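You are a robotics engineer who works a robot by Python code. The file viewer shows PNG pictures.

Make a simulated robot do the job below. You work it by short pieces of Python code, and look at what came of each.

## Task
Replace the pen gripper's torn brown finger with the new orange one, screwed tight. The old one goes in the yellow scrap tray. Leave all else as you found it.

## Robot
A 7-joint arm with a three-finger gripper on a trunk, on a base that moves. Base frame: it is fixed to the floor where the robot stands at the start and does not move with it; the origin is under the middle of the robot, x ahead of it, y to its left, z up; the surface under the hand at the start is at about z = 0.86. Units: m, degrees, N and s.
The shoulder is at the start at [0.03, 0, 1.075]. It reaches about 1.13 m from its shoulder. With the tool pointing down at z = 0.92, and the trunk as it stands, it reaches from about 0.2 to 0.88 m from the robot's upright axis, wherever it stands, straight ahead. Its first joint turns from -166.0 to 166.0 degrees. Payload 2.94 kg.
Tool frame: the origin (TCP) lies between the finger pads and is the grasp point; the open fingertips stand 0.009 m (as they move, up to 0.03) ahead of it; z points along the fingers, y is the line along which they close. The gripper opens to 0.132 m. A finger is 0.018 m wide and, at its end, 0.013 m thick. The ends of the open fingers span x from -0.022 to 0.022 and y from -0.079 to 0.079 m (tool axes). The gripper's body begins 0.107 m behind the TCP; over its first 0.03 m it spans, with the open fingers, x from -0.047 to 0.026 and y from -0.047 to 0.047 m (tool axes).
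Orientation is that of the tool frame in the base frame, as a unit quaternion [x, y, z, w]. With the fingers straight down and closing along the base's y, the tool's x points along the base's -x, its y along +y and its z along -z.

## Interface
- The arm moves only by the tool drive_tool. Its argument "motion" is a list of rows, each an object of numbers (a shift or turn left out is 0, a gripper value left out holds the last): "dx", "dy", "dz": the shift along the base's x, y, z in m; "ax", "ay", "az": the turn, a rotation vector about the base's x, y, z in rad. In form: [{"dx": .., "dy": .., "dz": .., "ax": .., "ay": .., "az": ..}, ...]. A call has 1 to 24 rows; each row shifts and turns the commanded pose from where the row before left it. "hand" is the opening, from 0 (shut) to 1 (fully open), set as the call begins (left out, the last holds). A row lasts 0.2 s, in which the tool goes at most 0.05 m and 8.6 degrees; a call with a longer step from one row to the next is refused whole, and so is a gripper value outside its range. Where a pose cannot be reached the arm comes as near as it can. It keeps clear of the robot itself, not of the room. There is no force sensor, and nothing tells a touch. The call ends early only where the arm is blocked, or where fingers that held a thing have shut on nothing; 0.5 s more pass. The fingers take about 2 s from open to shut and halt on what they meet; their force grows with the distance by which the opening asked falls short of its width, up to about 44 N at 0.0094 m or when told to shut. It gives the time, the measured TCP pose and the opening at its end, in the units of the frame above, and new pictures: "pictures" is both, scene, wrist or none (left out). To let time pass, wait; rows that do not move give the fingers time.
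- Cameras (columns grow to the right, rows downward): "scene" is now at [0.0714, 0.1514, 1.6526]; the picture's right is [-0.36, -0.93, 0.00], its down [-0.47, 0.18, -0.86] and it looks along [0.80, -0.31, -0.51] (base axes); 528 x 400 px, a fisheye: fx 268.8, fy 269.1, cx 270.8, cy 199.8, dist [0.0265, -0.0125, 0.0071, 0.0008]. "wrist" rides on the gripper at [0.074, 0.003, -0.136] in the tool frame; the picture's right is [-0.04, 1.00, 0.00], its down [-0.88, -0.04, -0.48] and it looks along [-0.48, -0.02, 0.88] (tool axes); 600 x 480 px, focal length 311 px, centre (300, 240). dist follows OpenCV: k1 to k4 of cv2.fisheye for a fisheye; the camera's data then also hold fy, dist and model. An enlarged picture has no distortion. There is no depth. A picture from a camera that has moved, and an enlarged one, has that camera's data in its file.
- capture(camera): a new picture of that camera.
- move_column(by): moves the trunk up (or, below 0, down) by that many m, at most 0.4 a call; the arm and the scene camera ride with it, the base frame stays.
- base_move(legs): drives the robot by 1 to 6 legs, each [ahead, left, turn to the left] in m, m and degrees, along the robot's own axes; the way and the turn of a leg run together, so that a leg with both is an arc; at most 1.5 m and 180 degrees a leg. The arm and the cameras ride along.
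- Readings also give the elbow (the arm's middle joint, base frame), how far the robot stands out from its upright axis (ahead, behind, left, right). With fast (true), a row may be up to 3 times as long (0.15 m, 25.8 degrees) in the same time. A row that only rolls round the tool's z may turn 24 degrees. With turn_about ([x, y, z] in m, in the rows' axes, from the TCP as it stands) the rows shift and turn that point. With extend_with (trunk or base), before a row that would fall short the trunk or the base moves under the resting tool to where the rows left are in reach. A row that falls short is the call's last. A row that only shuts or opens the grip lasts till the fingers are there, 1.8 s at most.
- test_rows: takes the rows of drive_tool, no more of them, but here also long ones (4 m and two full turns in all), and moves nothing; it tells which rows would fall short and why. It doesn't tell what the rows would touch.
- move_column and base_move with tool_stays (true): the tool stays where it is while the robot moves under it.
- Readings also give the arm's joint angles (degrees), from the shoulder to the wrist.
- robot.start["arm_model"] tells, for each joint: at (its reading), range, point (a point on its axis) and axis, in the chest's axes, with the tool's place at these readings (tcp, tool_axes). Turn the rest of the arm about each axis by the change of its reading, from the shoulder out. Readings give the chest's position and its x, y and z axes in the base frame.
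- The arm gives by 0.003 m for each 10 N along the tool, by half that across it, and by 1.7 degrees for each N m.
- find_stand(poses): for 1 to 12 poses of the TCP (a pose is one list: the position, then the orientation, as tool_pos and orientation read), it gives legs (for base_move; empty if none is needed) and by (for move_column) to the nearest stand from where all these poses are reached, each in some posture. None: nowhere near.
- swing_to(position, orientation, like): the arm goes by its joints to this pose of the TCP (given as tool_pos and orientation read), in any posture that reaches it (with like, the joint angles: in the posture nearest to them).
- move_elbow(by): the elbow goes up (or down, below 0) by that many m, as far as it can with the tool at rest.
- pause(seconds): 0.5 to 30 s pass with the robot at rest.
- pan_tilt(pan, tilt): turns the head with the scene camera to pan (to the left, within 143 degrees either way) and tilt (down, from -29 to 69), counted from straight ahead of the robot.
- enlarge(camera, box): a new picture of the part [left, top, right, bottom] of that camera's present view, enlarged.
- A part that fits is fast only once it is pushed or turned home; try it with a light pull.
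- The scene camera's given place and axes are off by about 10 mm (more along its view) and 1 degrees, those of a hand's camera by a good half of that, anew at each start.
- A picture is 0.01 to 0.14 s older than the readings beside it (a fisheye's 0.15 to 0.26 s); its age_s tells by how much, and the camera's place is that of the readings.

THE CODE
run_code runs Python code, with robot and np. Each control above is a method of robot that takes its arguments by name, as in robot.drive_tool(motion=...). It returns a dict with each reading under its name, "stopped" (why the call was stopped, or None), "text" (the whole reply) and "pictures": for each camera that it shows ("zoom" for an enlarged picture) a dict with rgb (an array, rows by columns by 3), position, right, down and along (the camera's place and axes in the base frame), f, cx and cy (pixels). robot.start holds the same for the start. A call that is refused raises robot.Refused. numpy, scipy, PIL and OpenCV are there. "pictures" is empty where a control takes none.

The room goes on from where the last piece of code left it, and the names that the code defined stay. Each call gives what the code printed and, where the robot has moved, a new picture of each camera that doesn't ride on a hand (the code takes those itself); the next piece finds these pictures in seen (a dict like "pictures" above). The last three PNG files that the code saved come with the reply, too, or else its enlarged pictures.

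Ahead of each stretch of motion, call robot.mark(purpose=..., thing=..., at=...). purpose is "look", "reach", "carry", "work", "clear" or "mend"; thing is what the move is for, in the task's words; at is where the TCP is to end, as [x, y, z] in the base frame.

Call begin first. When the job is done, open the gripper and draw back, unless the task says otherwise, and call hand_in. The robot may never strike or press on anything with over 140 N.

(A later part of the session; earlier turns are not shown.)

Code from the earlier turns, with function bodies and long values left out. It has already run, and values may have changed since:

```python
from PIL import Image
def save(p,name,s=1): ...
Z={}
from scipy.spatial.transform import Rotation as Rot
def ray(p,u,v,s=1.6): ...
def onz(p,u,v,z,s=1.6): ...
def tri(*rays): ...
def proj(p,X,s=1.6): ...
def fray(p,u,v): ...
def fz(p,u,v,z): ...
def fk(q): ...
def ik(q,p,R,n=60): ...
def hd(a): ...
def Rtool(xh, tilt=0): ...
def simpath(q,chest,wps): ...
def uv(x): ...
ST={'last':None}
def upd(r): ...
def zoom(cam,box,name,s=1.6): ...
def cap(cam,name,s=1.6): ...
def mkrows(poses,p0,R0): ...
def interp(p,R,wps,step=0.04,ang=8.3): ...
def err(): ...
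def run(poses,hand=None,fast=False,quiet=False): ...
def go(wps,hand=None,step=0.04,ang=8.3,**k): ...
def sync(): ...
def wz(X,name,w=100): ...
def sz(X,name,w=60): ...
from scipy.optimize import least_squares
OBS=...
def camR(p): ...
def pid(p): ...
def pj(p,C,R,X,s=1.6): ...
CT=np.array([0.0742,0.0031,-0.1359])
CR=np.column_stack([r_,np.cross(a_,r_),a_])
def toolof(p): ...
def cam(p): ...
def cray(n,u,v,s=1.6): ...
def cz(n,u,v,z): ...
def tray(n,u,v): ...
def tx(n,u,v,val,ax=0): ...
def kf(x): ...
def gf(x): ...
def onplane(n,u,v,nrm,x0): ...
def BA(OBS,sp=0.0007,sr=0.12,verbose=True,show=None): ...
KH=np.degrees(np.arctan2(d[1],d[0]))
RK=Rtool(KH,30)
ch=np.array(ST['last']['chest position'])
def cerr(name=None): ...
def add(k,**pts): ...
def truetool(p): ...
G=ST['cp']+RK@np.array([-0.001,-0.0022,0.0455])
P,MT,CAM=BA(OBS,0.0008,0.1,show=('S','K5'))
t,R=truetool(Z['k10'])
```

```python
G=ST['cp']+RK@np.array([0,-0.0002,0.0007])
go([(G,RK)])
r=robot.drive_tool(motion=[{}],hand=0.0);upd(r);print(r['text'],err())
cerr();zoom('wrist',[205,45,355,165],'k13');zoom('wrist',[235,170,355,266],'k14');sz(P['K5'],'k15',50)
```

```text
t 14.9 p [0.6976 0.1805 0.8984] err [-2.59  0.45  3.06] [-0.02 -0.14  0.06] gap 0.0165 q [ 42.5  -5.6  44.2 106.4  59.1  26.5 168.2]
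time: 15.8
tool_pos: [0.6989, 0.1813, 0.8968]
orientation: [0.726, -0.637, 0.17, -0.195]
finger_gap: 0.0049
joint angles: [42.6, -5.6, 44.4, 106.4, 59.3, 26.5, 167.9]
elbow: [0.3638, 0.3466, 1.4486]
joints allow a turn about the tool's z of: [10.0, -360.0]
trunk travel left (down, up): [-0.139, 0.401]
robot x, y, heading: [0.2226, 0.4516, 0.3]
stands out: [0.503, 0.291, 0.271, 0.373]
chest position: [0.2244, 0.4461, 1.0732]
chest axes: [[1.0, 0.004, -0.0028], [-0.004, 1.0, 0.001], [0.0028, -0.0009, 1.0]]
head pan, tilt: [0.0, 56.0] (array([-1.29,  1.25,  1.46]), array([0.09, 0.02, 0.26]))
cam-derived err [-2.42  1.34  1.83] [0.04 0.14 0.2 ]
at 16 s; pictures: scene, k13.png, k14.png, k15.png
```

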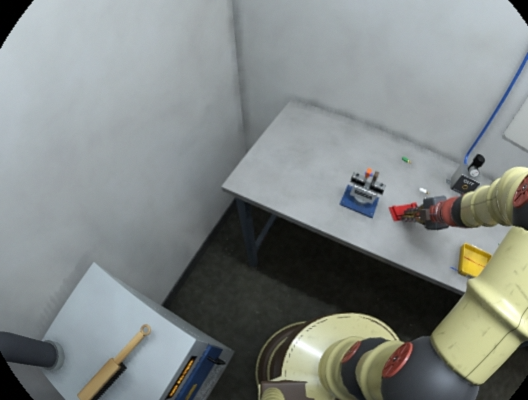

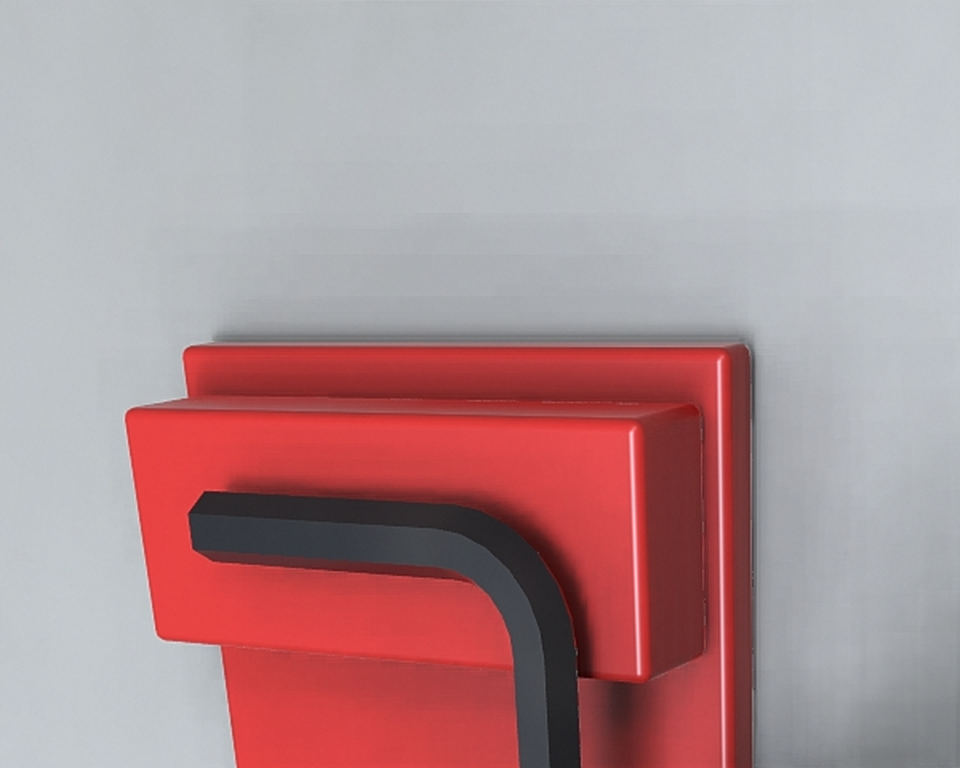

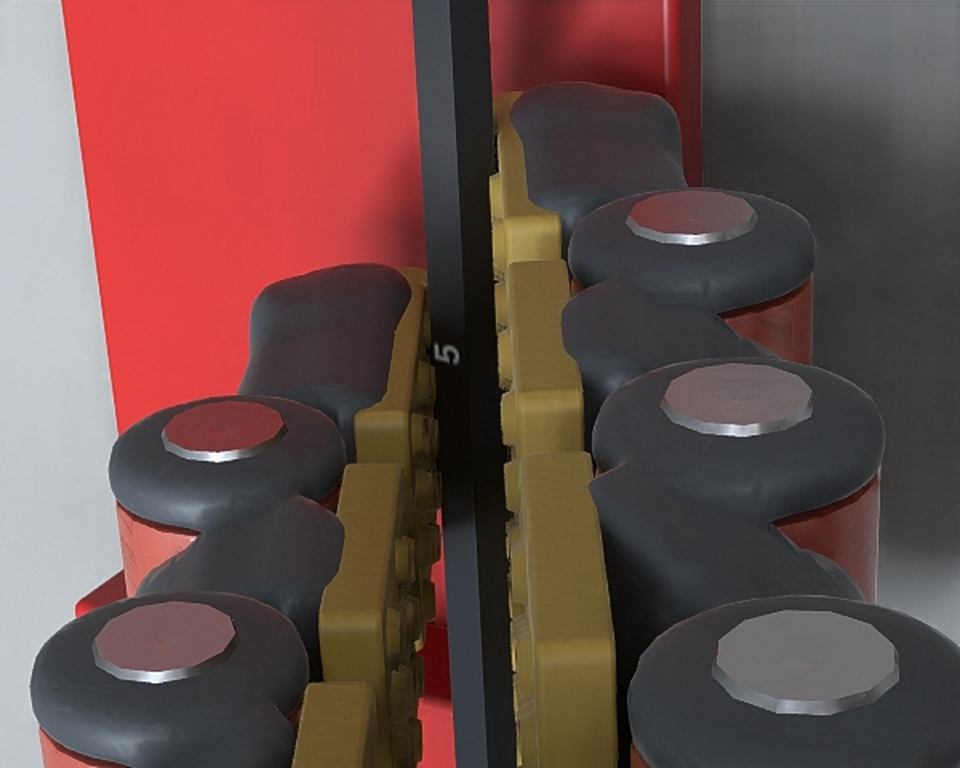

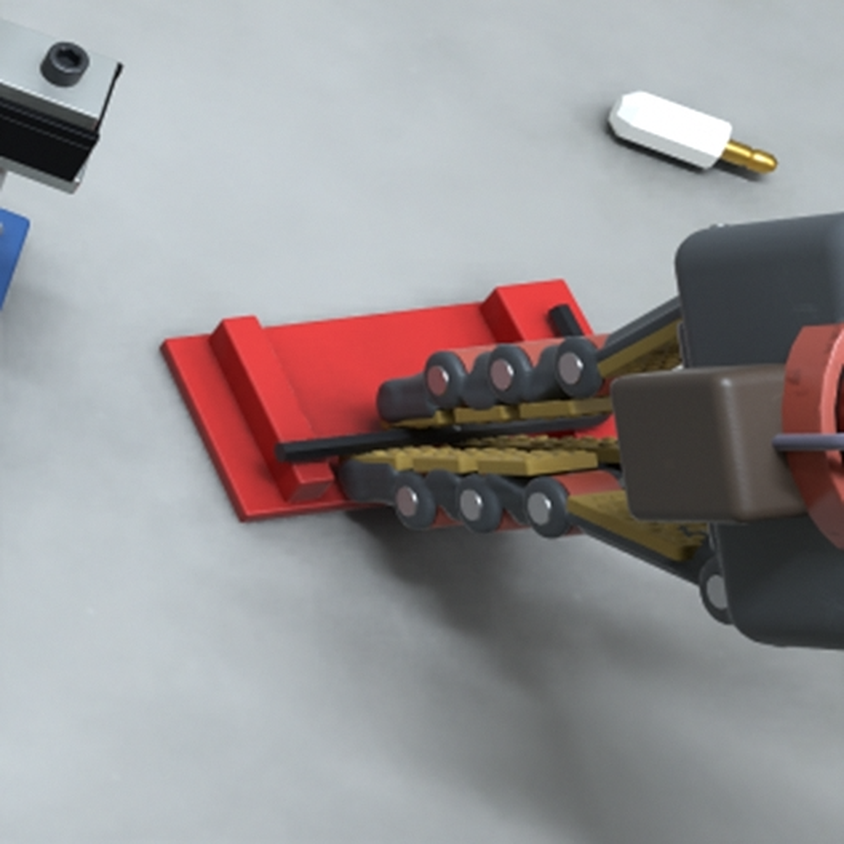

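```python
GPICK=ST['cp'].copy()
S=P['S'].copy()
hx=[cz('g7',*a,S[2]-0.0005) for a in [(490+320/5,20+240/5),(490+485/5,20+280/5),(490+537/5,20+462/5),(490+445/5,20+605/5),(490+272/5,20+570/5),(490+220/5,20+372/5)]]
print([round(np.degrees(np.arctan2(*(hx[(i+1)%6]-hx[i])[1::-1]))%60,1) for i in range(6)])
TIP=np.array([0.050,-0.0284,0.0405])
def Rz(a): return Rot.from_euler('z',a,degrees=True).as_matrix()
RI=Rtool(99.7,-60); print(RI@np.array([0,-0.866,0.5]))
H=S+[0,0,0.02]-RI@TIP; print(H)
p0=GPICK+[0,0,0.02]; path=[(GPICK+[0,0,0.007],RK),(p0,RK@Rz(-1))]
N=22
for i in range(1,N+1):
    s=i/N; p=p0+(H-p0)*np.array([s,s**2,1-(1-s)**2])+np.array([0,0,0.02])*np.sin(np.pi*s)
    path.append((p,Rtool(KH+(99.7-180-KH)*s,30+30*s)@Rz(-1-179*s)))
print(np.degrees(Rot.from_matrix(path[-1][1]@RI.T).magnitude()))
print(robot.test_rows(motion=mkrows(path,ST['cp'],ST['cR']))['text'])
w=[(str(i),*path[i]) for i in (1,6,12,18,23)]
for t_ in (-45,-30,-15,0):
    R=Rtool(99.7,t_); w.append((str(t_),S+[0,0,0.03]-R@np.array([0.05,0,0.024]),R))
_=simpath(ST['q'],ch,w)
```

```text
[np.float64(31.7), np.float64(34.1), np.float64(35.8), np.float64(33.4), np.float64(32.2), np.float64(30.6)]
[ 0.  0. -1.]
[0.742  0.2509 1.0472]
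1.4979513153120772e-14
every row is in reach
1 [ 42.  -5.  42. 107.  56.  27. 171.] 0.0 min j6 27
6 [ 44. -17.  49. 102.  56.  34. 132.] 0.0 min j6 27
12 [ 44. -29.  61.  96.  61.  40.  82.] 0.0 min j6 34
18 [ 44. -43.  77.  89.  69.  43.  30.] 0.0 min j6 40
23 [ 42. -58.  93.  85.  76.  44. -14.] 0.0 min j6 43
-45 [ 36. -45.  81.  85.  54.  39.   6.] 0.0001 min j6 39
-30 [ 31. -33.  68.  82.  29.  42.  32.] 0.0001 min j6 39
-15 [ 25. -22.  61.  76.  11.  53.  50.] 0.0001 min j6 43
0 [ 21. -10.  55.  67.  -0.  68.  60.] 0.0 min j6 54
at 16 s; pictures: scene
```

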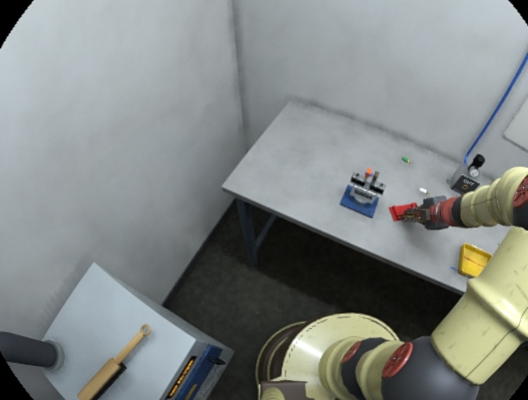

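```python
import cv2
from PIL import ImageDraw
def rect(n,X,half=0.007,camf=None,px=700,hexa=None,out='c.png',circ=(0.005,),gain=1.0,ang=0):
    p=Z[n]; C,R=(camf or CAM)(p); g=np.linspace(-half,half,px); xx,yy=np.meshgrid(g,-g)
    W=X+xx.reshape(-1,1)*hd(ang)+yy.reshape(-1,1)*hd(ang+90); uv=pj(p,C,R,W,1).astype('float32').reshape(px,px,2)
    im=cv2.remap(np.asarray(p['rgb']).astype('uint8'),uv[...,0],uv[...,1],cv2.INTER_CUBIC)
    im=Image.fromarray((255*(im/255.)**(1/gain)).astype('uint8')); d=ImageDraw.Draw(im); k=(px-1)/2/half; c=(px-1)/2
    for r in circ: d.ellipse([c-r*k,c-r*k,c+r*k,c+r*k],outline=(0,255,0))
    if hexa is not None: d.polygon([(c+k*0.003*np.cos(np.radians(hexa-ang+60*i)),c-k*0.003*np.sin(np.radians(hexa-ang+60*i))) for i in range(6)],outline=(255,0,0))
    im.save(out); return im
rect('g7',S,hexa=33,gain=1.6,out='c1.png');rect('g4',S,hexa=33,gain=1.6,out='c2.png');rect('g8',S,hexa=33,gain=1.8,out='c3.png')
```

```text
at 16 s; pictures: c1.png, c2.png, c3.png
```

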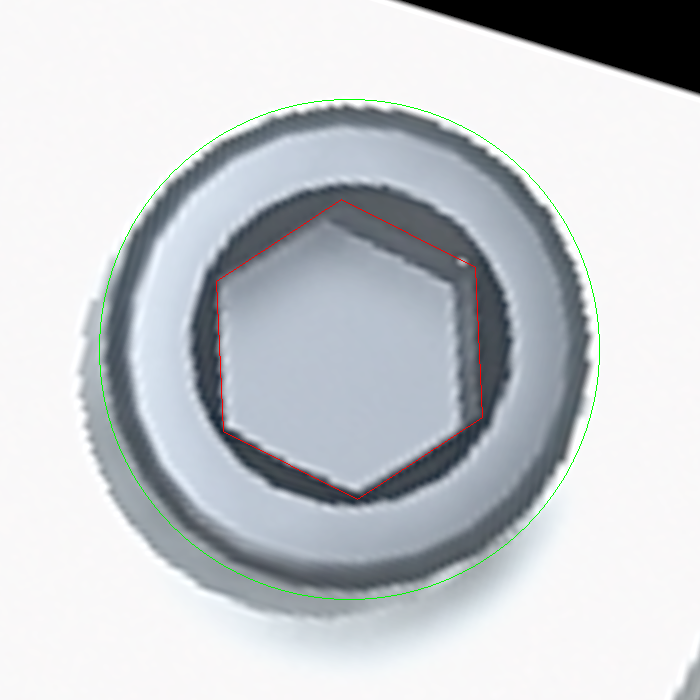

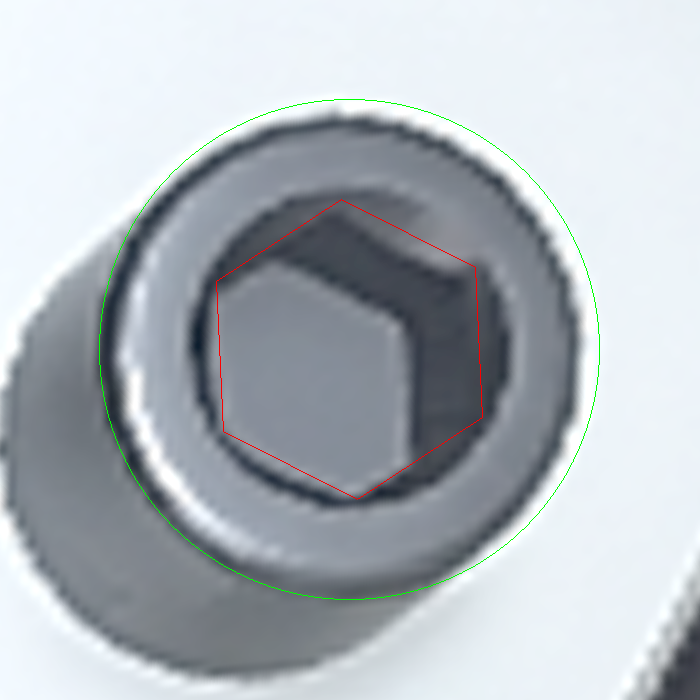

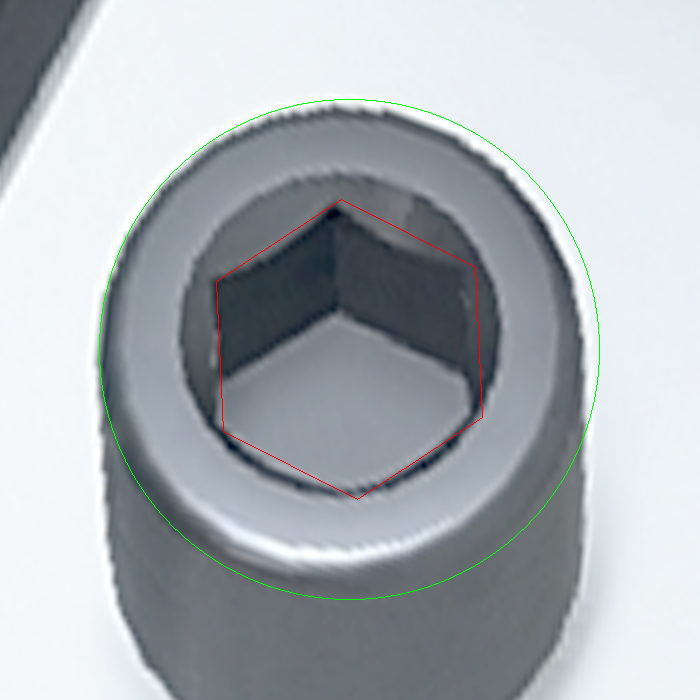

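```python
def fromrect(n,X,u,v,half=0.007,px=700,camf=None,ang=0):
    k=(px-1)/2/half;c=(px-1)/2; W=X+hd(ang)*(u-c)/k-hd(ang+90)*(v-c)/k; return tuple(pj(Z[n],*(camf or CAM)(Z[n]),W))
OBS['S'].update(g7=fromrect('g7',S,352,345),g4=fromrect('g4',S,351,349),g8=fromrect('g8',S,340,334))
P,MT,CAM=BA(OBS,0.0008,0.1,show=('S',)); S=P['S'].copy()
XH=92.7; RI=Rtool(XH,-60)
H=S+[0,0,0.018]-RI@TIP
p0=GPICK+[0,0,0.02]; path=[(GPICK+[0,0,0.007],RK),(p0,RK@Rz(-1))]
N=22
for i in range(1,N+1):
    s=i/N; p=p0+(H-p0)*np.array([s,s**2,1-(1-s)**2])+np.array([0,0,0.02])*np.sin(np.pi*s)
    path.append((p,Rtool(KH+(XH-180-KH)*s,30+30*s)@Rz(-1-179*s)))
print(max(np.degrees(np.linalg.norm([r['ax'],r['ay'],r['az']])) for r in mkrows(path,ST['cp'],ST['cR'])))
robot.mark(purpose='carry',thing='hex key to the screw of the brown finger',at=list(map(float,H)))
run(path)
cap('wrist','w6');cerr('w6');zoom('wrist',[205,45,355,165],'k16');sz(S+[0,0,0.015],'s1',50)
```

```text
chi2 78.77344839530556 mount [ 2.642   0.3853 -6.4896] [-0.1904  0.4802 -0.0561] sd [0.4766 0.3666 0.6876] [0.0756 0.12   0.1786] px rms 0.852236813196394 max 2.674425043657493 fing px [-5. -1. -1. -2. -1. -1. -2. -1. -0. -0. -2.  0.]
 pose 0 [-0.1   0.42 -0.32] [ 0.03 -0.03  0.04]
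 pose 1 [ 0.52 -1.02 -0.27] [-0.01 -0.04  0.02]
 pose 2 [0.55 0.39 1.01] [0.02 0.03 0.07]
 pose 3 [-0.44  0.74 -0.3 ] [ 0.08  0.01 -0.07]
 pose 4 [-0.54 -0.52 -0.12] [-0.07  0.02 -0.01]
S [0.7542 0.3037 0.9825] [0.6 0.6 0.9]
8.14785127518891
STOPPED time: 17.0
tool_pos: [0.7027, 0.1807, 0.9479]
orientation: [0.813, -0.509, 0.219, -0.178]
finger_gap: 0.0
joint angles: [43.3, -10.9, 43.8, 106.2, 55.7, 30.3, 154.3]
elbow: [0.3378, 0.3733, 1.46]
joints allow a turn about the tool's z of: [20.0, -350.0]
trunk travel left (down, up): [-0.139, 0.401]
robot x, y, heading: [0.2226, 0.4516, 0.3]
stands out: [0.506, 0.291, 0.271, 0.37]
chest position: [0.2239, 0.4466, 1.0732]
chest axes: [[1.0, 0.004, -0.0023], [-0.004, 1.0, 0.0005], [0.0023, -0.0005, 1.0]]
head pan, tilt: [0.0, 56.0]
stopped in row 5: the held thing left the tool; the commanded pose is now the measured one
t 17.0 p [0.7027 0.1807 0.9479] err [-32.97 -72.1  -97.49] [ 114.4    16.   -108.81] gap 0.0 q [ 43.3 -10.9  43.8 106.2  55.7  30.3 154.3]
cam-derived err [-33.56 -71.63 -98.57] [ 114.48   15.8  -108.71]
at 17 s; pictures: scene, w6.png, k16.png, s1.png
```

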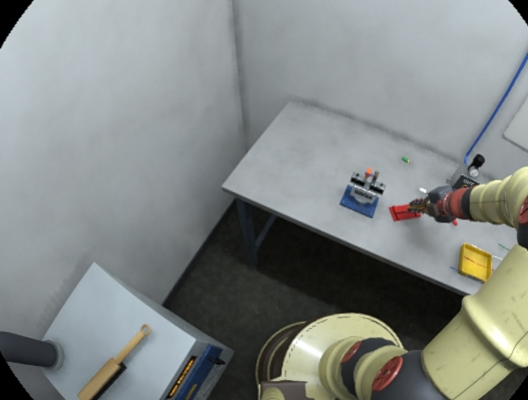

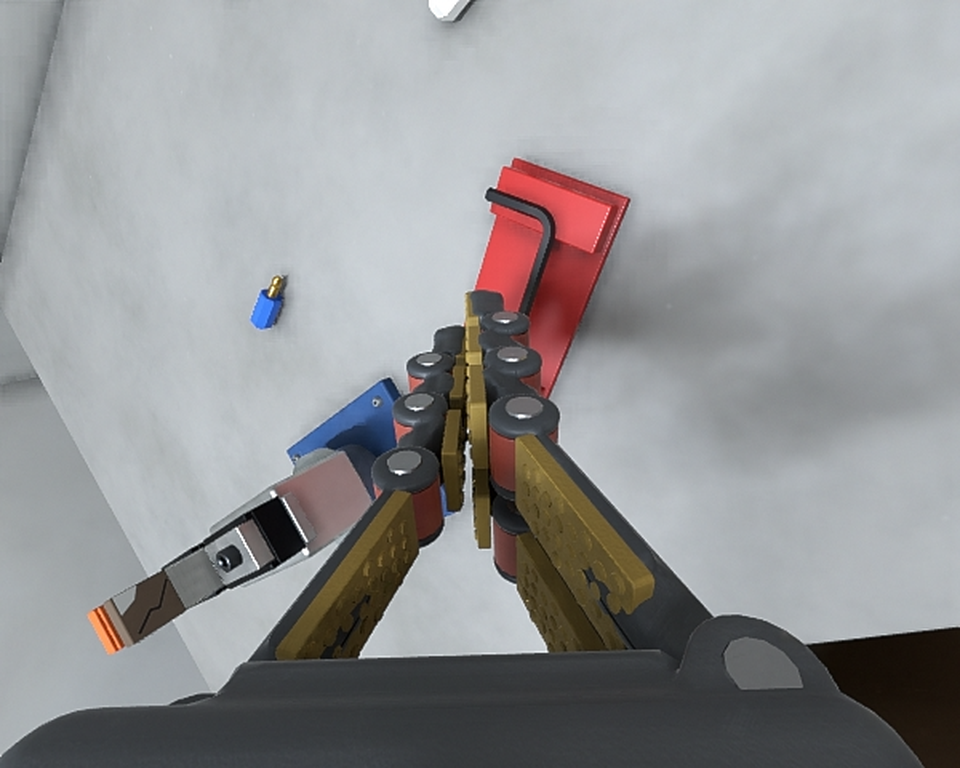

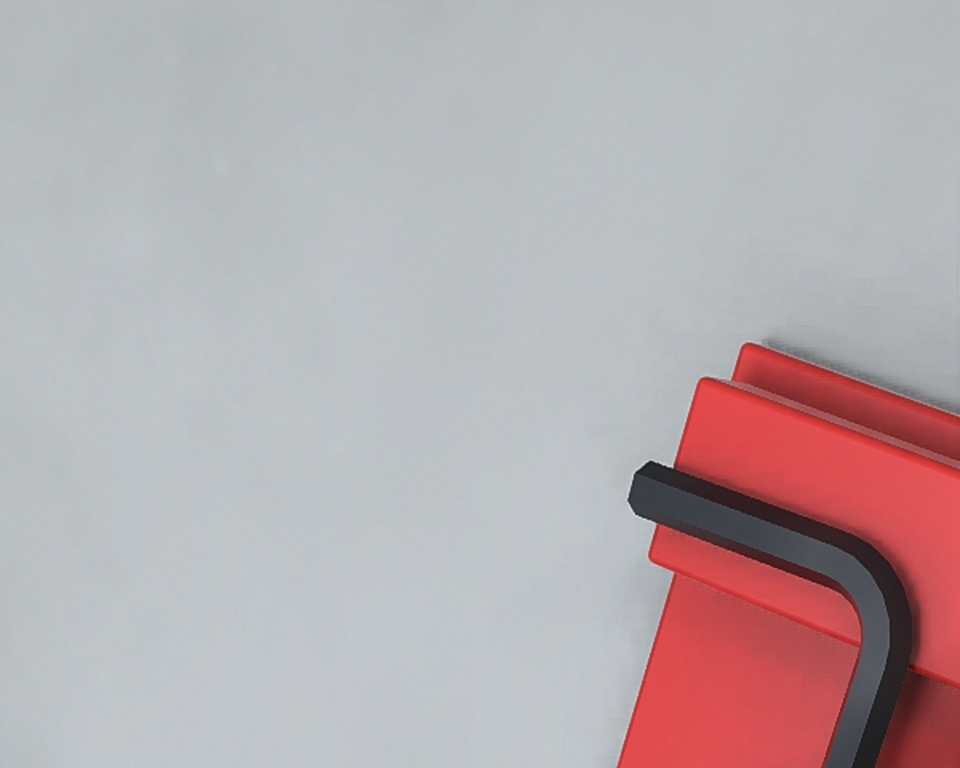

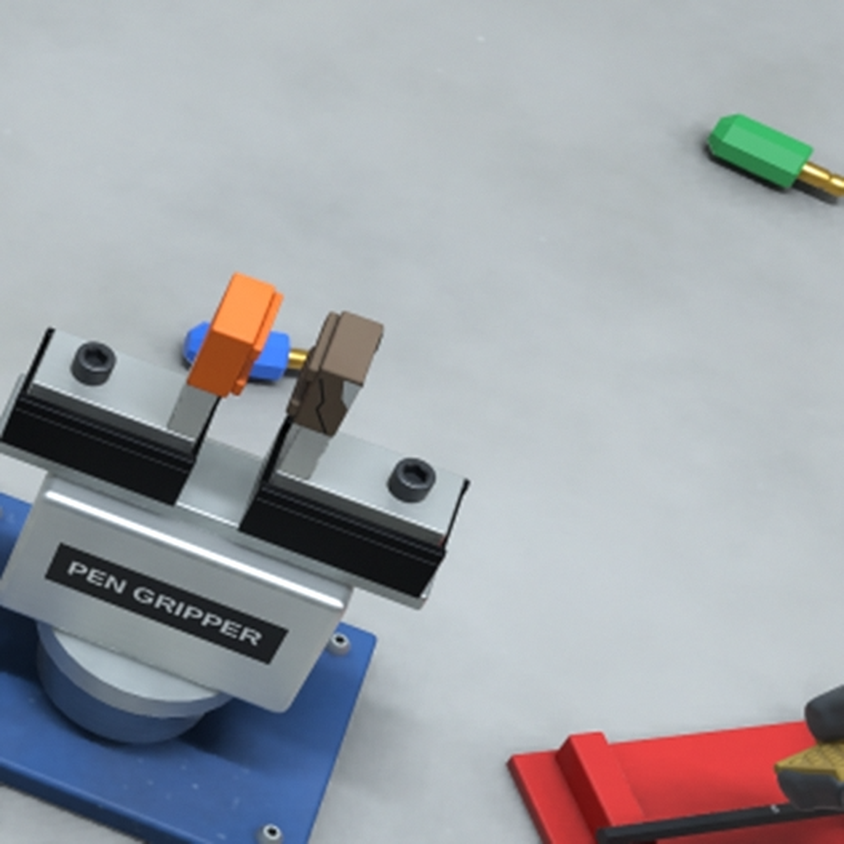

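```python
sync()
zoom('wrist',[215,170,375,350],'f4');zoom('wrist',[280,85,430,205],'k17');sz(P['K5']+[0,0,0.02],'k18',55)
for a,x in [((427,272),0.009),((408,413),0.009),((402,467),0.009),((380,598),0.009),((497,95),0.022),((507,218),0.022),((510,263),0.022),((513,393),0.022),((522,455),0.022),((537,643),0.022)]: print(tx('k14',*a,x))
print('pins closed',[tx('k14',*a,x) for a,x in [((224,429),0.0095),((163,640),0.0095),((692,214),0.0225),((737,394),0.0225),((805,657),0.0225)]])
print('pins open',[tx('k11',*a,x) for a,x in [((127,420),0.0095),((52,627),0.0095),((791,201),0.0225),((855,378),0.0225)]])
```

```text
[ 0.009  -0.0025  0.0268]
[ 0.009  -0.0031  0.0029]
[ 0.009  -0.0032 -0.0049]
[ 0.009  -0.0038 -0.0212]
[0.022  0.0032 0.0269]
[0.022  0.0039 0.0028]
[ 0.022   0.004  -0.0046]
[ 0.022   0.0041 -0.0229]
[ 0.022   0.0045 -0.0303]
[ 0.022   0.005  -0.0488]
pins closed [array([ 0.0095, -0.0146,  0.0005]), array([ 0.0095, -0.0153, -0.0258]), array([0.0225, 0.0151, 0.0009]), array([ 0.0225,  0.0157, -0.0252]), array([ 0.0225,  0.0163, -0.0516])]
pins open [array([ 0.0095, -0.021 ,  0.0024]), array([ 0.0095, -0.0216, -0.0239]), array([0.0225, 0.0213, 0.0024]), array([ 0.0225,  0.0219, -0.0238])]
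at 17 s; pictures: f4.png, k17.png, k18.png
```

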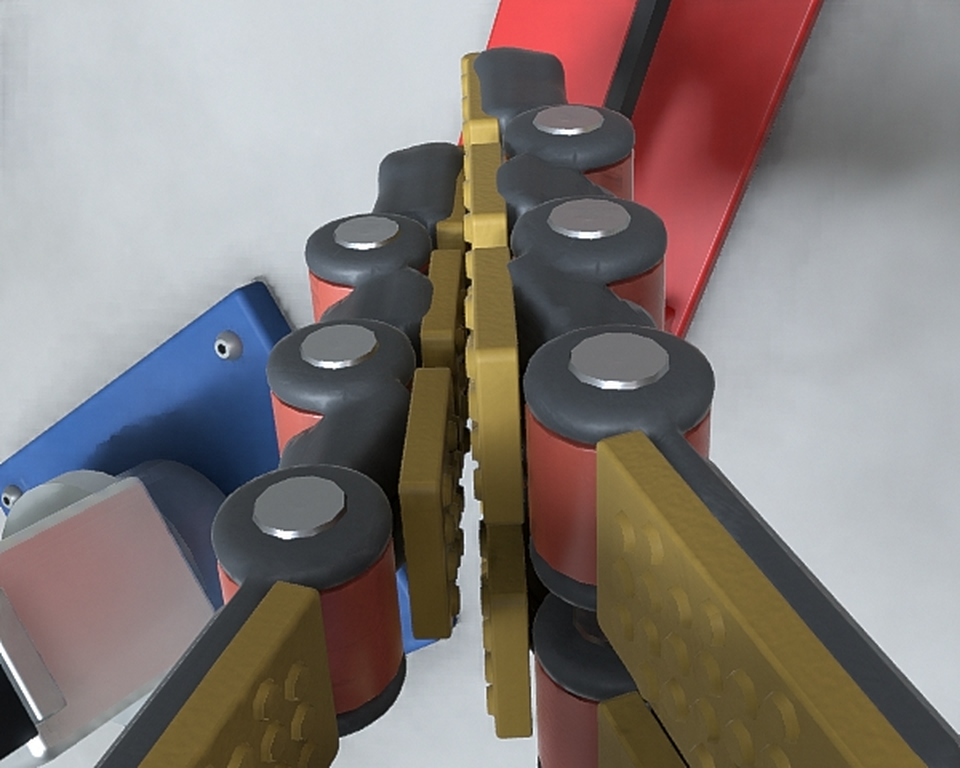

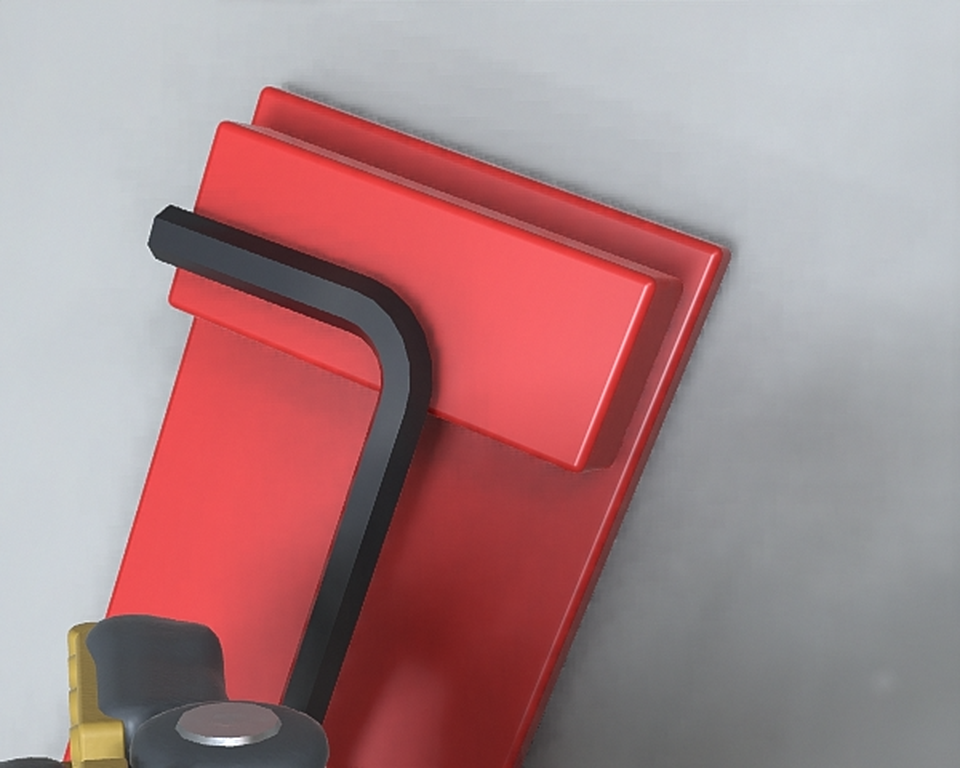

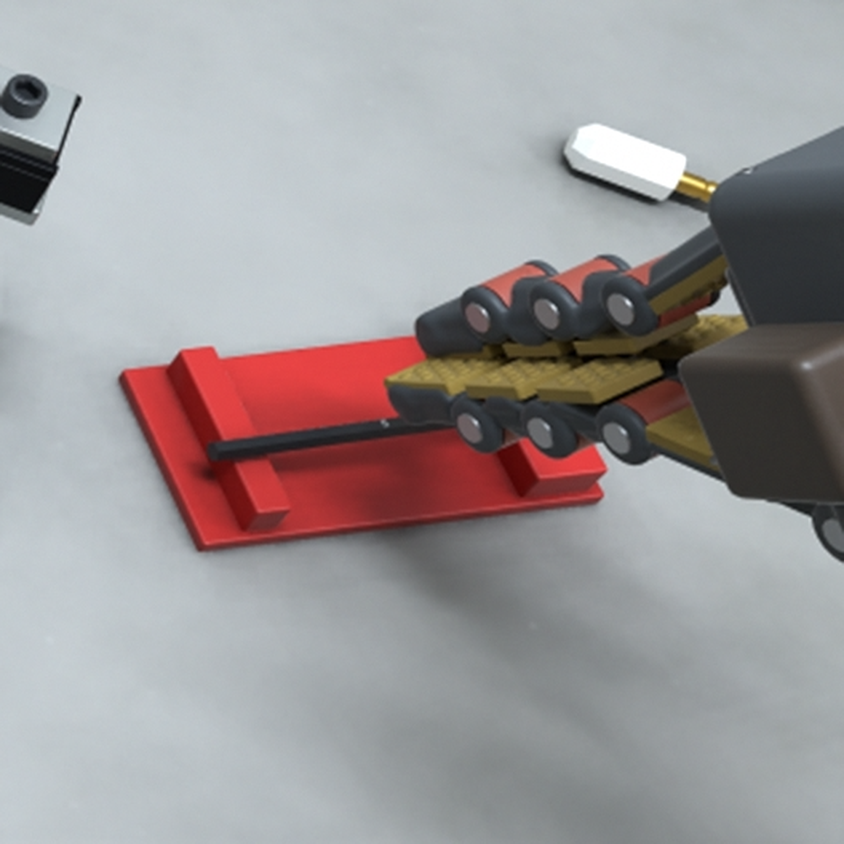

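```python
wz(S,'g13',100)
zk=P['K5'][2]
a=cz('k17',151,232,zk);b=cz('k17',395,390,zk);c=cz('k17',298,700,zk);e=cz('k17',340,302,zk)
print(a,b,c,e, cz('k17',884,681,P['dot'][2])-P['dot'])
d=b-c;KH2=np.degrees(np.arctan2(d[1],d[0]));d=a-e;print(KH2,np.degrees(np.arctan2(d[1],d[0]))-90)
KC2=a-hd(KH2+90)*0.033-hd(KH2)*0.047-[0,0,0.0025];print(KC2,kf(KC2))
RK2=Rtool(KH2,12); G2=KC2-RK2[:,2]*0.0187; pre=G2-RK2[:,2]*0.04
qq,e_=ik(np.array([36,-2,40,100,25,35,-150.]),pre-ch,RK2);print(qq,e_)
for s in np.linspace(0,1,6): print(fk(ST['q']+(qq-ST['q'])*s)[0]+ch)
```

```text
[0.7587 0.1412 0.8799] [0.7257 0.1425 0.8799] [0.7201 0.1763 0.8799] [0.7354 0.1377 0.8799] [-0.0003  0.      0.    ]
-80.64737336407221 -81.49067153695924
[0.7185 0.1822 0.8774] [-4.8  8.4 -2.5]
[  34.5831   -0.5875   36.4609   98.5839   13.5112   37.773  -144.0568] 1.1092260442620227e-05
[0.6995 0.1787 0.9513]
[0.7027 0.1859 0.9471]
[0.7043 0.1899 0.9429]
[0.705  0.1903 0.9391]
[0.7055 0.1871 0.9363]
[0.7065 0.1802 0.9348]
at 17 s; pictures: g13.png
```

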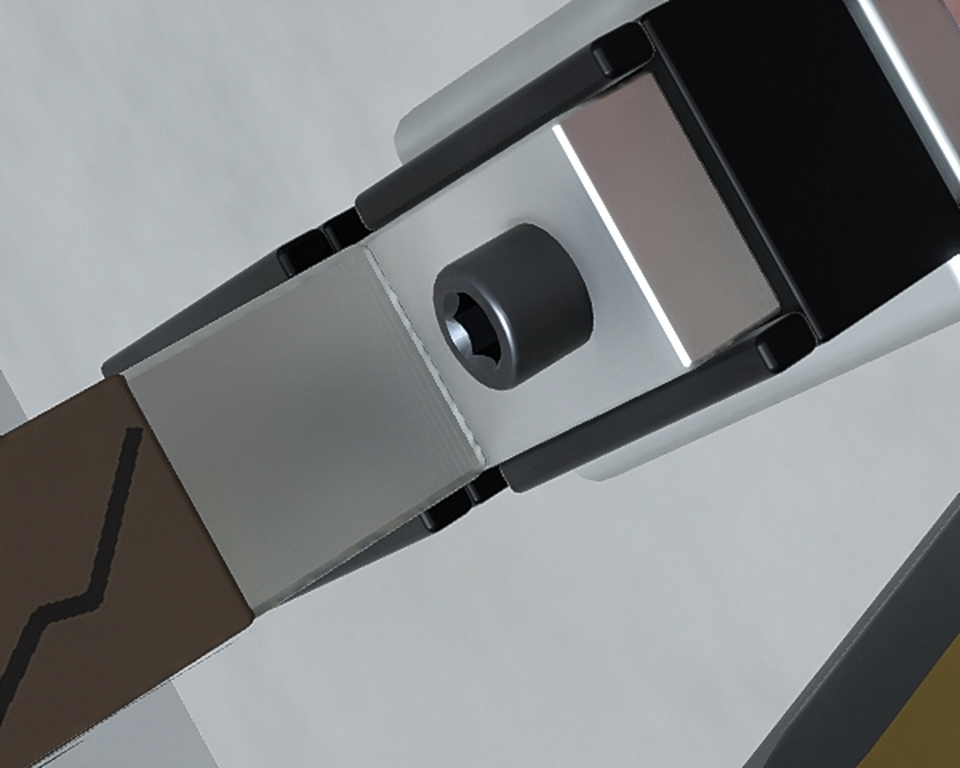

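```python
KH2=-81.0
KC2=a-hd(KH2+90)*0.033-hd(KH2)*0.049-[0,0,0.0025]
RK2=Rtool(KH2,12); G2=KC2-RK2[:,2]*0.0187; pre=G2-RK2[:,2]*0.045
def swing(p,R,like):
    r=robot.swing_to(position=list(map(float,p)),orientation=list(map(float,Rot.from_matrix(R).as_quat())),like=list(map(float,like)));upd(r);ST['cp']=np.array(p);ST['cR']=R
    if r['stopped']: print('STOPPED',r['text']); sync()
    print('t',r['time'],'err',*err(),ST['q'])
def run(poses,hand=None,fast=False,quiet=False):
    rows=mkrows(poses,ST['cp'],ST['cR'])
    k=int(np.ceil(len(rows)/24)); m=int(np.ceil(len(rows)/k))
    for i in range(0,len(rows),m):
        kw=dict(motion=rows[i:i+m])
        if hand is not None: kw['hand']=float(hand)
        if fast: kw['fast']=True
        r=robot.drive_tool(**kw); upd(r)
        ST['cp'],ST['cR']=np.array(poses[min(i+m,len(rows))-1][0]),poses[min(i+m,len(rows))-1][1]
        if r['stopped']:
            print('STOPPED',r['text'])
            if 'now the measured' in r['text']: sync()
            raise RuntimeError('stopped')
    if not quiet: print('t',r['time'],'p',ST['p'],'err',*err(),'gap',ST['gap'],'q',ST['q'])
    return r
robot.mark(purpose='mend',thing='hex key',at=list(map(float,G2)))
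swing(pre,RK2,qq)
go([(G2-RK2[:,2]*0.018,RK2)],hand=0.011/0.132,step=0.01)
cerr();zoom('wrist',[205,60,355,180],'k19');zoom('wrist',[235,170,355,266],'k20');sz(KC2,'k21',50)
```

```text
t 24.1 err [ 0.09  0.23 -1.2 ] [0.24 0.21 0.16] [  34.9  -19.8   68.2   76.5   11.4   47.1 -141. ]
t 25.2 p [0.7103 0.1851 0.913 ] err [-0.65  1.86 -0.29] [0.24 0.21 0.16] gap 0.0109 q [  34.4  -17.9   69.5   76.    11.9   44.4 -141.2]
cam-derived err [-0.18  1.94  0.71] [0.13 0.27 0.29]
at 25 s; pictures: scene, k19.png, k20.png, k21.png
```

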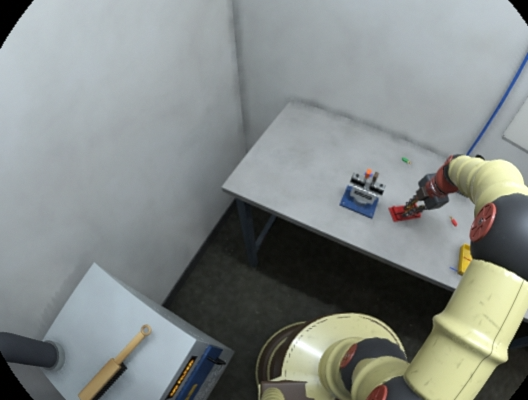

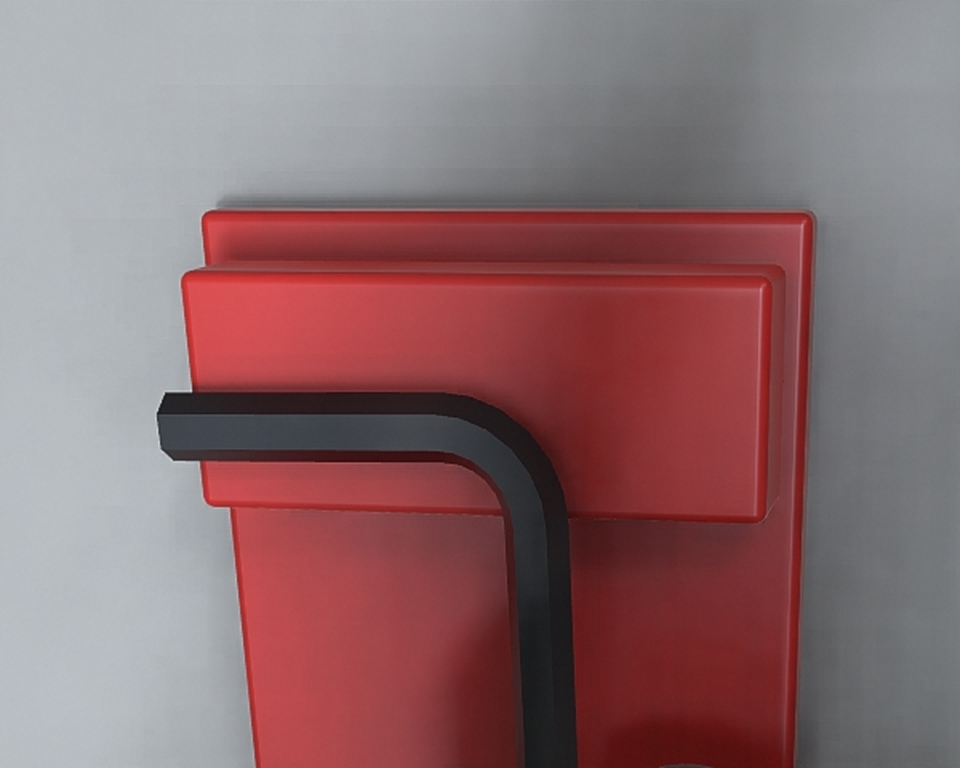

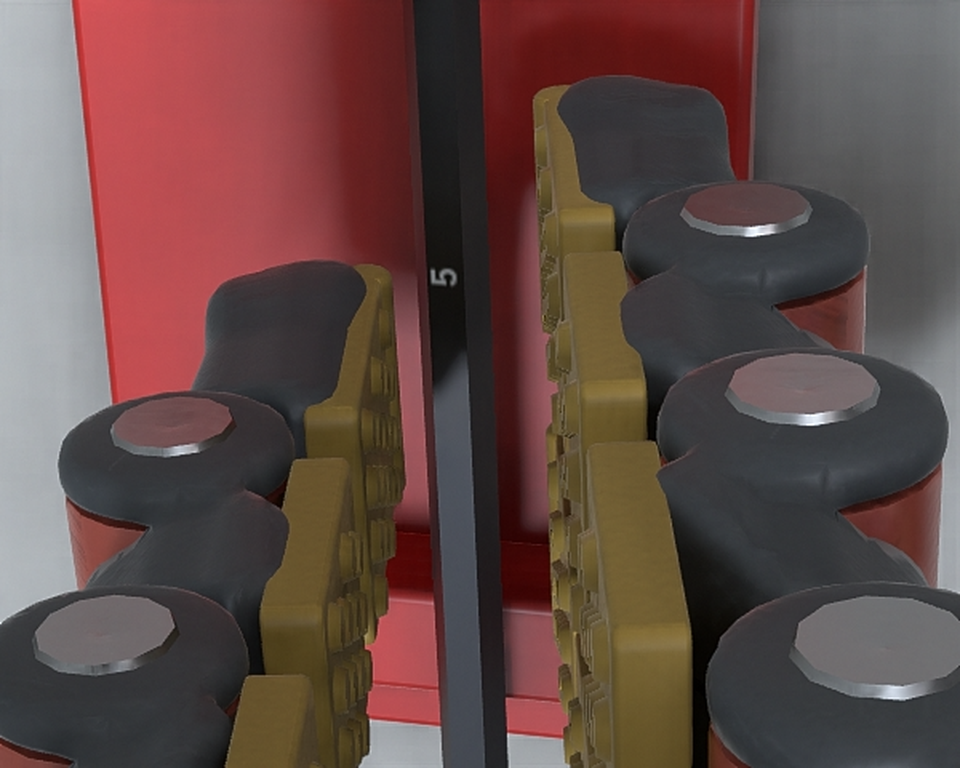

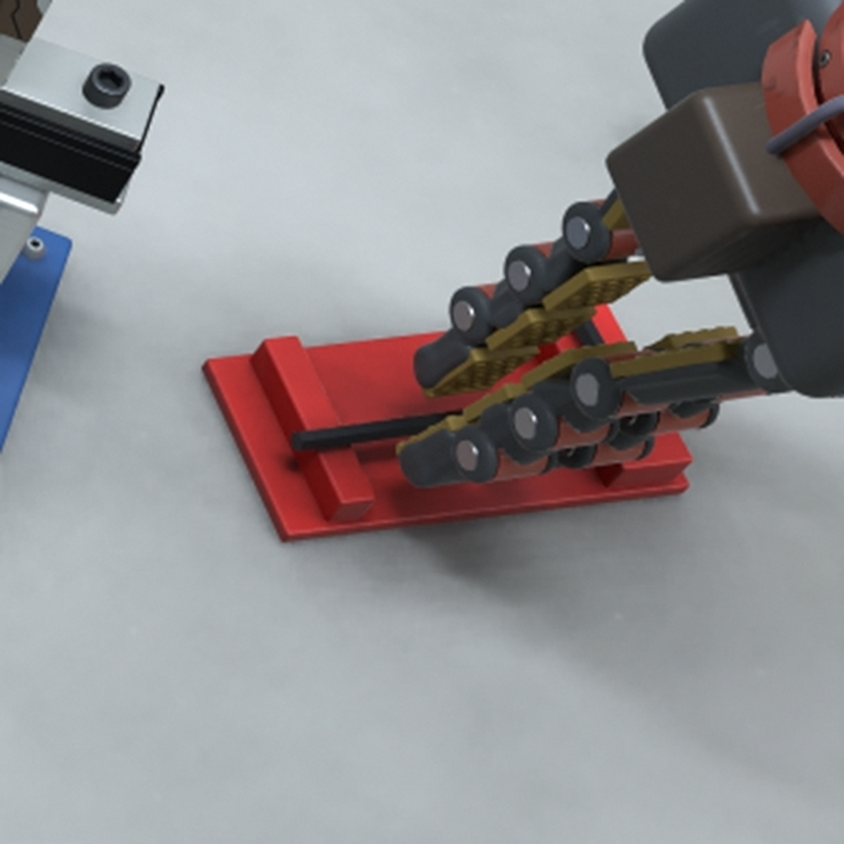

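```python
from scipy.ndimage import map_coordinates, gaussian_filter
def camT(): return CT+CR@MT[:3],CR@Rot.from_rotvec(MT[3:]).as_matrix()
KEY=dict(Rb=0.010,L=0.092,Sh=0.033,r=0.002887)
def keysec(K=KEY):
    Rb=K['Rb'];cs=[];ns=[];ts=[]
    for x in np.linspace(-K['L'],-Rb,42): cs.append([x,0,0]);ns.append([0,-1,0]);ts.append([1,0,0])
    for a in np.radians(np.linspace(0,90,7)[1:-1]): cs.append([-Rb+Rb*np.sin(a),Rb-Rb*np.cos(a),0]);ns.append([np.sin(a),-np.cos(a),0]);ts.append([np.cos(a),np.sin(a),0])
    for y in np.linspace(Rb,K['Sh'],24): cs.append([0,y,0]);ns.append([1,0,0]);ts.append([0,1,0])
    cs,ns,ts=map(np.array,(cs,ns,ts));an=np.radians(np.arange(6)*60)
    return cs,ts,cs[:,None]+K['r']*(ns[:,None]*np.cos(an)[None,:,None]+np.array([0,0,1.])*np.sin(an)[None,:,None])
def edge(img,uv,nn,w,sign=1):
    ts=np.arange(-w,w+.01,0.25); pts=uv[:,None]+nn[:,None]*ts[None,:,None]
    v=map_coordinates(img,[pts[...,1],pts[...,0]],order=1,mode='nearest'); g=np.gradient(v,axis=1)*4
    g=g*sign if sign else np.abs(g)
    i=np.argmax(g*np.exp(-(ts/w)**2*0.5),1); ok=(uv[:,0]>w)&(uv[:,1]>w)&(uv[:,0]<img.shape[1]-w)&(uv[:,1]<img.shape[0]-w)
    return uv+nn*ts[i][:,None],g[np.arange(len(i)),i]*ok
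def gray(n): return gaussian_filter(np.asarray(Z[n]['rgb']).astype(float).max(2),0.8)
def keyfit(names,t,R,pts=(),xmin=-0.026,ymax=0.033,freeK=False,ws=(14,8,4,2.5),rp=(5,1.5,3),tp=None,out='c'):
    C,Rc=camT();K=dict(KEY);x=np.zeros(8);t0=np.array(t);R0=R
    def st(x): return t0+x[:3],Rot.from_rotvec(x[3:6]).as_matrix()@R0,dict(K,Rb=K['Rb']+x[6],r=K['r']+x[7])
    for w in ws:
        t,R,Kk=st(x);cs,ts,Vs=keysec(Kk);M=[]
        for n in names:
            p=Z[n];f=lambda X:pj(p,C,Rc,t+X@R.T,1)
            sel=np.where((cs[:,0]>=xmin)&(cs[:,1]<ymax-0.0005))[0];c2=f(cs[sel]);t2=f(cs[sel]+ts[sel]*1e-4)-c2;t2/=np.linalg.norm(t2,axis=1)[:,None];n2=t2[:,::-1]*[1,-1]
            v2=f(Vs[sel].reshape(-1,3)).reshape(-1,6,2);ii=[];jj=[];j2=[];al=[];nn=[]
            for sg in (1,-1):
                j=np.argmax(((v2-c2[:,None])*n2[:,None]).sum(2)*sg,1);ii+=list(sel);jj+=list(j);j2+=list(j);al+=[0]*len(sel);nn+=list(n2*sg)
            if ymax>=0.033:
                e=f(Vs[-1]);ce=e.mean(0)
                for j in range(6):
                    d=e[(j+1)%6]-e[j];L_=np.linalg.norm(d);m=d[::-1]*[1,-1]/L_
                    if m@(e[j]-ce)<0:m=-m
                    if m@t2[-1]>0.3 and L_>8:
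                        for a in (0.2,0.35,0.5,0.65,0.8): ii.append(len(cs)-1);jj.append(j);j2.append((j+1)%6);al.append(a);nn.append(m)
            ii,jj,j2,al,nn=map(np.array,(ii,jj,j2,al,nn));al=al[:,None]
            q,g=edge(gray(n),f(Vs[ii,jj]*(1-al)+Vs[ii,j2]*al),nn,w);k=g>6
            M.append((n,ii[k],jj[k],j2[k],al[k],nn[k],q[k]))
        def res(x):
            t,R,Kk=st(x);Vs=keysec(Kk)[2];r=[]
            for n,ii,jj,j2,al,nn,q in M:
                if len(ii)>1: r.append(((pj(Z[n],C,Rc,t+(Vs[ii,jj]*(1-al)+Vs[ii,j2]*al)@R.T,1)-q)*nn).sum(1)/0.5)
            for n,o,X in pts: r+=[(pj(Z[n],C,Rc,t+R@np.array(X))-o)/1.5]*3
            r+=[np.degrees(x[3:6])/rp,x[:3]/(0.005 if tp is None else np.array(tp)),[x[6]/(0.003 if freeK else 1e-6),x[7]/(1e-4 if freeK else 3e-5)]]
            return np.concatenate(r)
        so=least_squares(res,x,loss='soft_l1' if w>5 else 'cauchy',x_scale=1e-3);x=so.x
    t,R,Kk=st(x);sd=np.sqrt(np.diag(np.linalg.pinv(so.jac.T@so.jac)))
    print('key corner',t*1e3,'tip',(t+R[:,1]*K['Sh'])*1e3,'x',R[:,0],'y',R[:,1],'angle from z',round(np.degrees(np.arctan2(-R[1,1],R[2,1])),2),'med px',round(np.median(abs(so.fun))*.5,2),'sd',np.round(sd[:3]*1e3,2),np.round(np.degrees(sd[3:6]),2),Kk if freeK else '')
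    Vs=keysec(Kk)[2]
    for i,(n,*_,q) in enumerate(M):
        im=Image.open(n+'.png').convert('RGB');d=ImageDraw.Draw(im)
        for j in range(6): d.line([tuple(u) for u in pj(Z[n],C,Rc,t+Vs[:,j]@R.T)],fill=(0,255,0))
        d.polygon([tuple(u) for u in pj(Z[n],C,Rc,t+Vs[-1]@R.T)],outline=(255,255,0))
        for u in (q+.5)*1.6-.5: d.ellipse([u[0]-1.5,u[1]-1.5,u[0]+1.5,u[1]+1.5],fill=(255,0,255))
        if out: im.save(out+str(i)+'.png')
    return t,R,Kk
def Rkey(phi):
    y=np.array([0,-np.sin(np.radians(phi)),np.cos(np.radians(phi))]);x=np.array([1.,0,0]);return np.column_stack([x,y,np.cross(x,y)])
M5=(-0.0448,0,0.0025)
kt,kR,Kk=keyfit(['k10','k11'],[0.0501,-0.0002,0.0247],Rkey(60),[('k11',(441,340),M5)],freeK=True,rp=(.3,.3,.5),tp=(.001,.001,.0003),out=None)
kt,kR,Kk=keyfit(['k19','k20'],[0.0505,-0.0005,0.037],Rkey(78),[('k20',(444,277),M5)],freeK=True,rp=(.3,.3,1.5))
```

```text
key corner [50.1332 -0.314  24.998 ] tip [ 50.0429 -28.9082  41.4712] x [ 1.     -0.0019  0.0021] y [-0.0027 -0.8665  0.4992] angle from z 60.05 med px 0.05 sd [0.05 0.03 0.25] [0.17 0.18 0.11] {'Rb': np.float64(0.008019737146615882), 'L': 0.092, 'Sh': 0.033, 'r': np.float64(0.0028920089724717825)}
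key corner [49.9664 -0.5479 37.431 ] tip [ 50.339  -32.8457  44.1922] x [ 0.9999  0.0111 -0.0021] y [ 0.0113 -0.9787  0.2049] angle from z 78.18 med px 0.03 sd [0.05 0.03 0.28] [0.34 0.25 0.1 ] {'Rb': np.float64(0.008040209147474607), 'L': 0.092, 'Sh': 0.033, 'r': np.float64(0.002903254891839211)}
at 25 s; pictures: c0.png, c1.png
```

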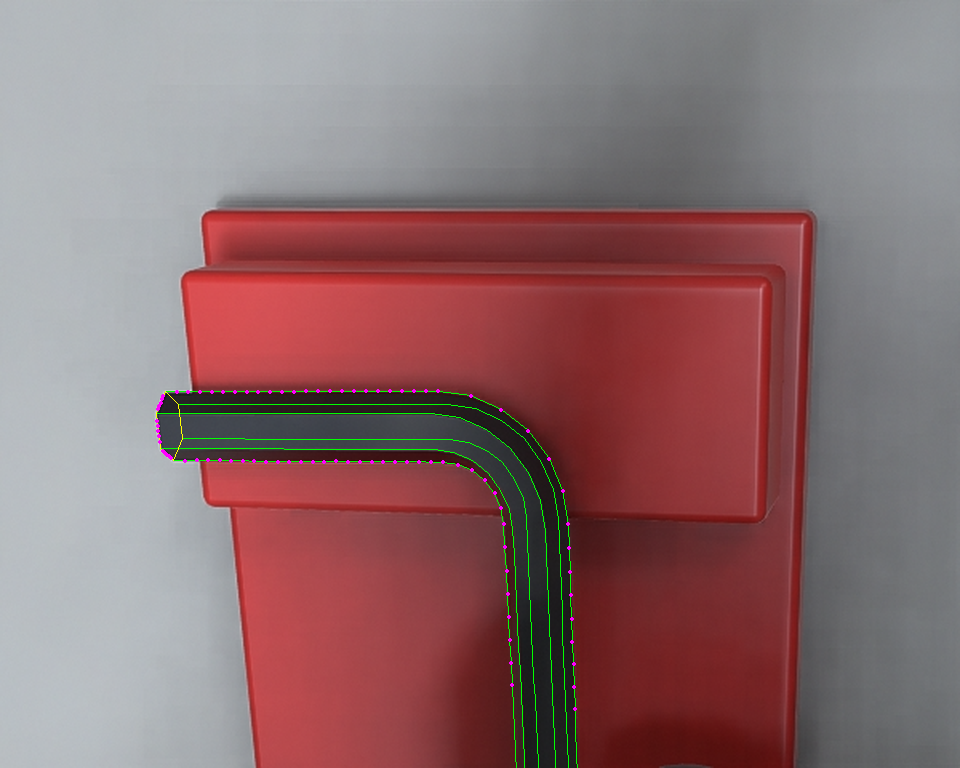

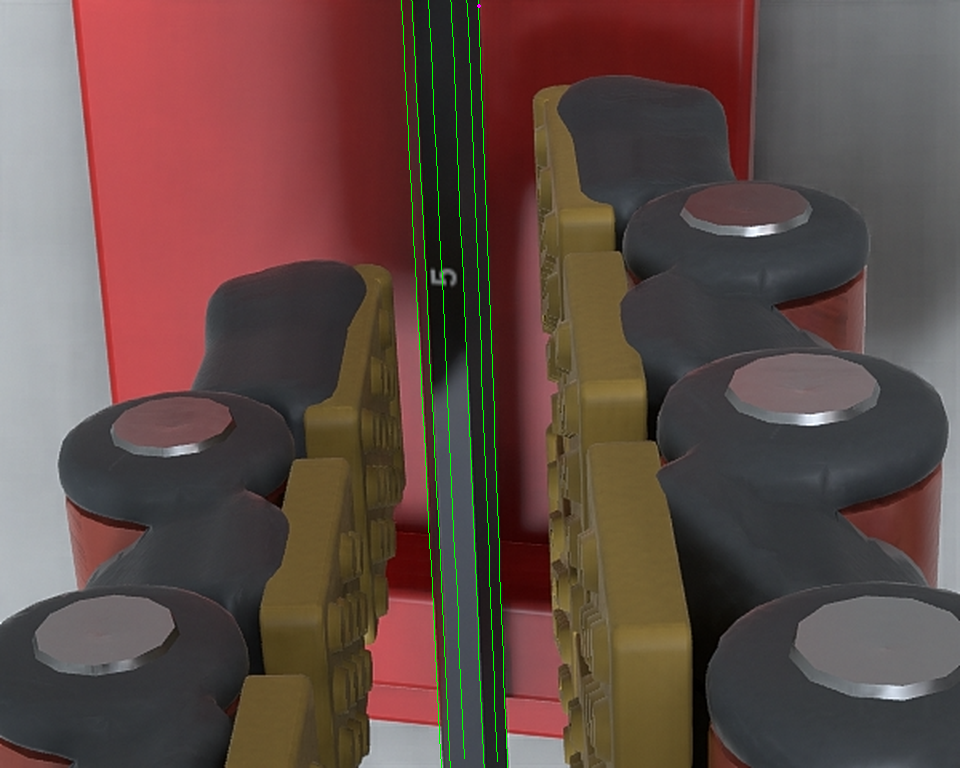

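```python
KEY['Rb']=0.008
_=keyfit(['k13','k14'],[0.0501,-0.0002,0.0237],Rkey(60),[('k14',(447,354),M5)],rp=(5,1.5,1.5),out=None)
G2=ST['cp']+RK2@np.array([0,-0.0013,0.0186])
go([(G2-RK2[:,2]*0.004,RK2,0.008),(G2,RK2,0.004)])
r=robot.drive_tool(motion=[{},{},{}],hand=0.0);upd(r);print(r['time'],ST['gap'],err())
cerr();zoom('wrist',[200,55,350,175],'k22');zoom('wrist',[235,170,355,266],'k23');sz(KC2,'k24',50)
```

```text
key corner [50.6094  0.5204 21.0407] tip [ 50.8706 -28.1426  37.3919] x [ 1.      0.0047 -0.0078] y [ 0.0079 -0.8686  0.4955] angle from z 60.3 med px 0.06 sd [0.05 0.03 0.27] [0.2  0.18 0.13] 
t 26.4 p [0.7143 0.1831 0.895 ] err [-1.73 -0.95 -0.37] [0.24 0.21 0.16] gap 0.0109 q [  34.1  -16.1   70.3   75.1   12.2   42.6 -141.4]
28.0 0.0056 (array([-1.73, -0.75, -0.17]), array([0.22, 0.38, 0.24]))
cam-derived err [-0.05 -0.76  0.03] [0.13 0.31 0.29]
at 28 s; pictures: scene, k22.png, k23.png, k24.png
```

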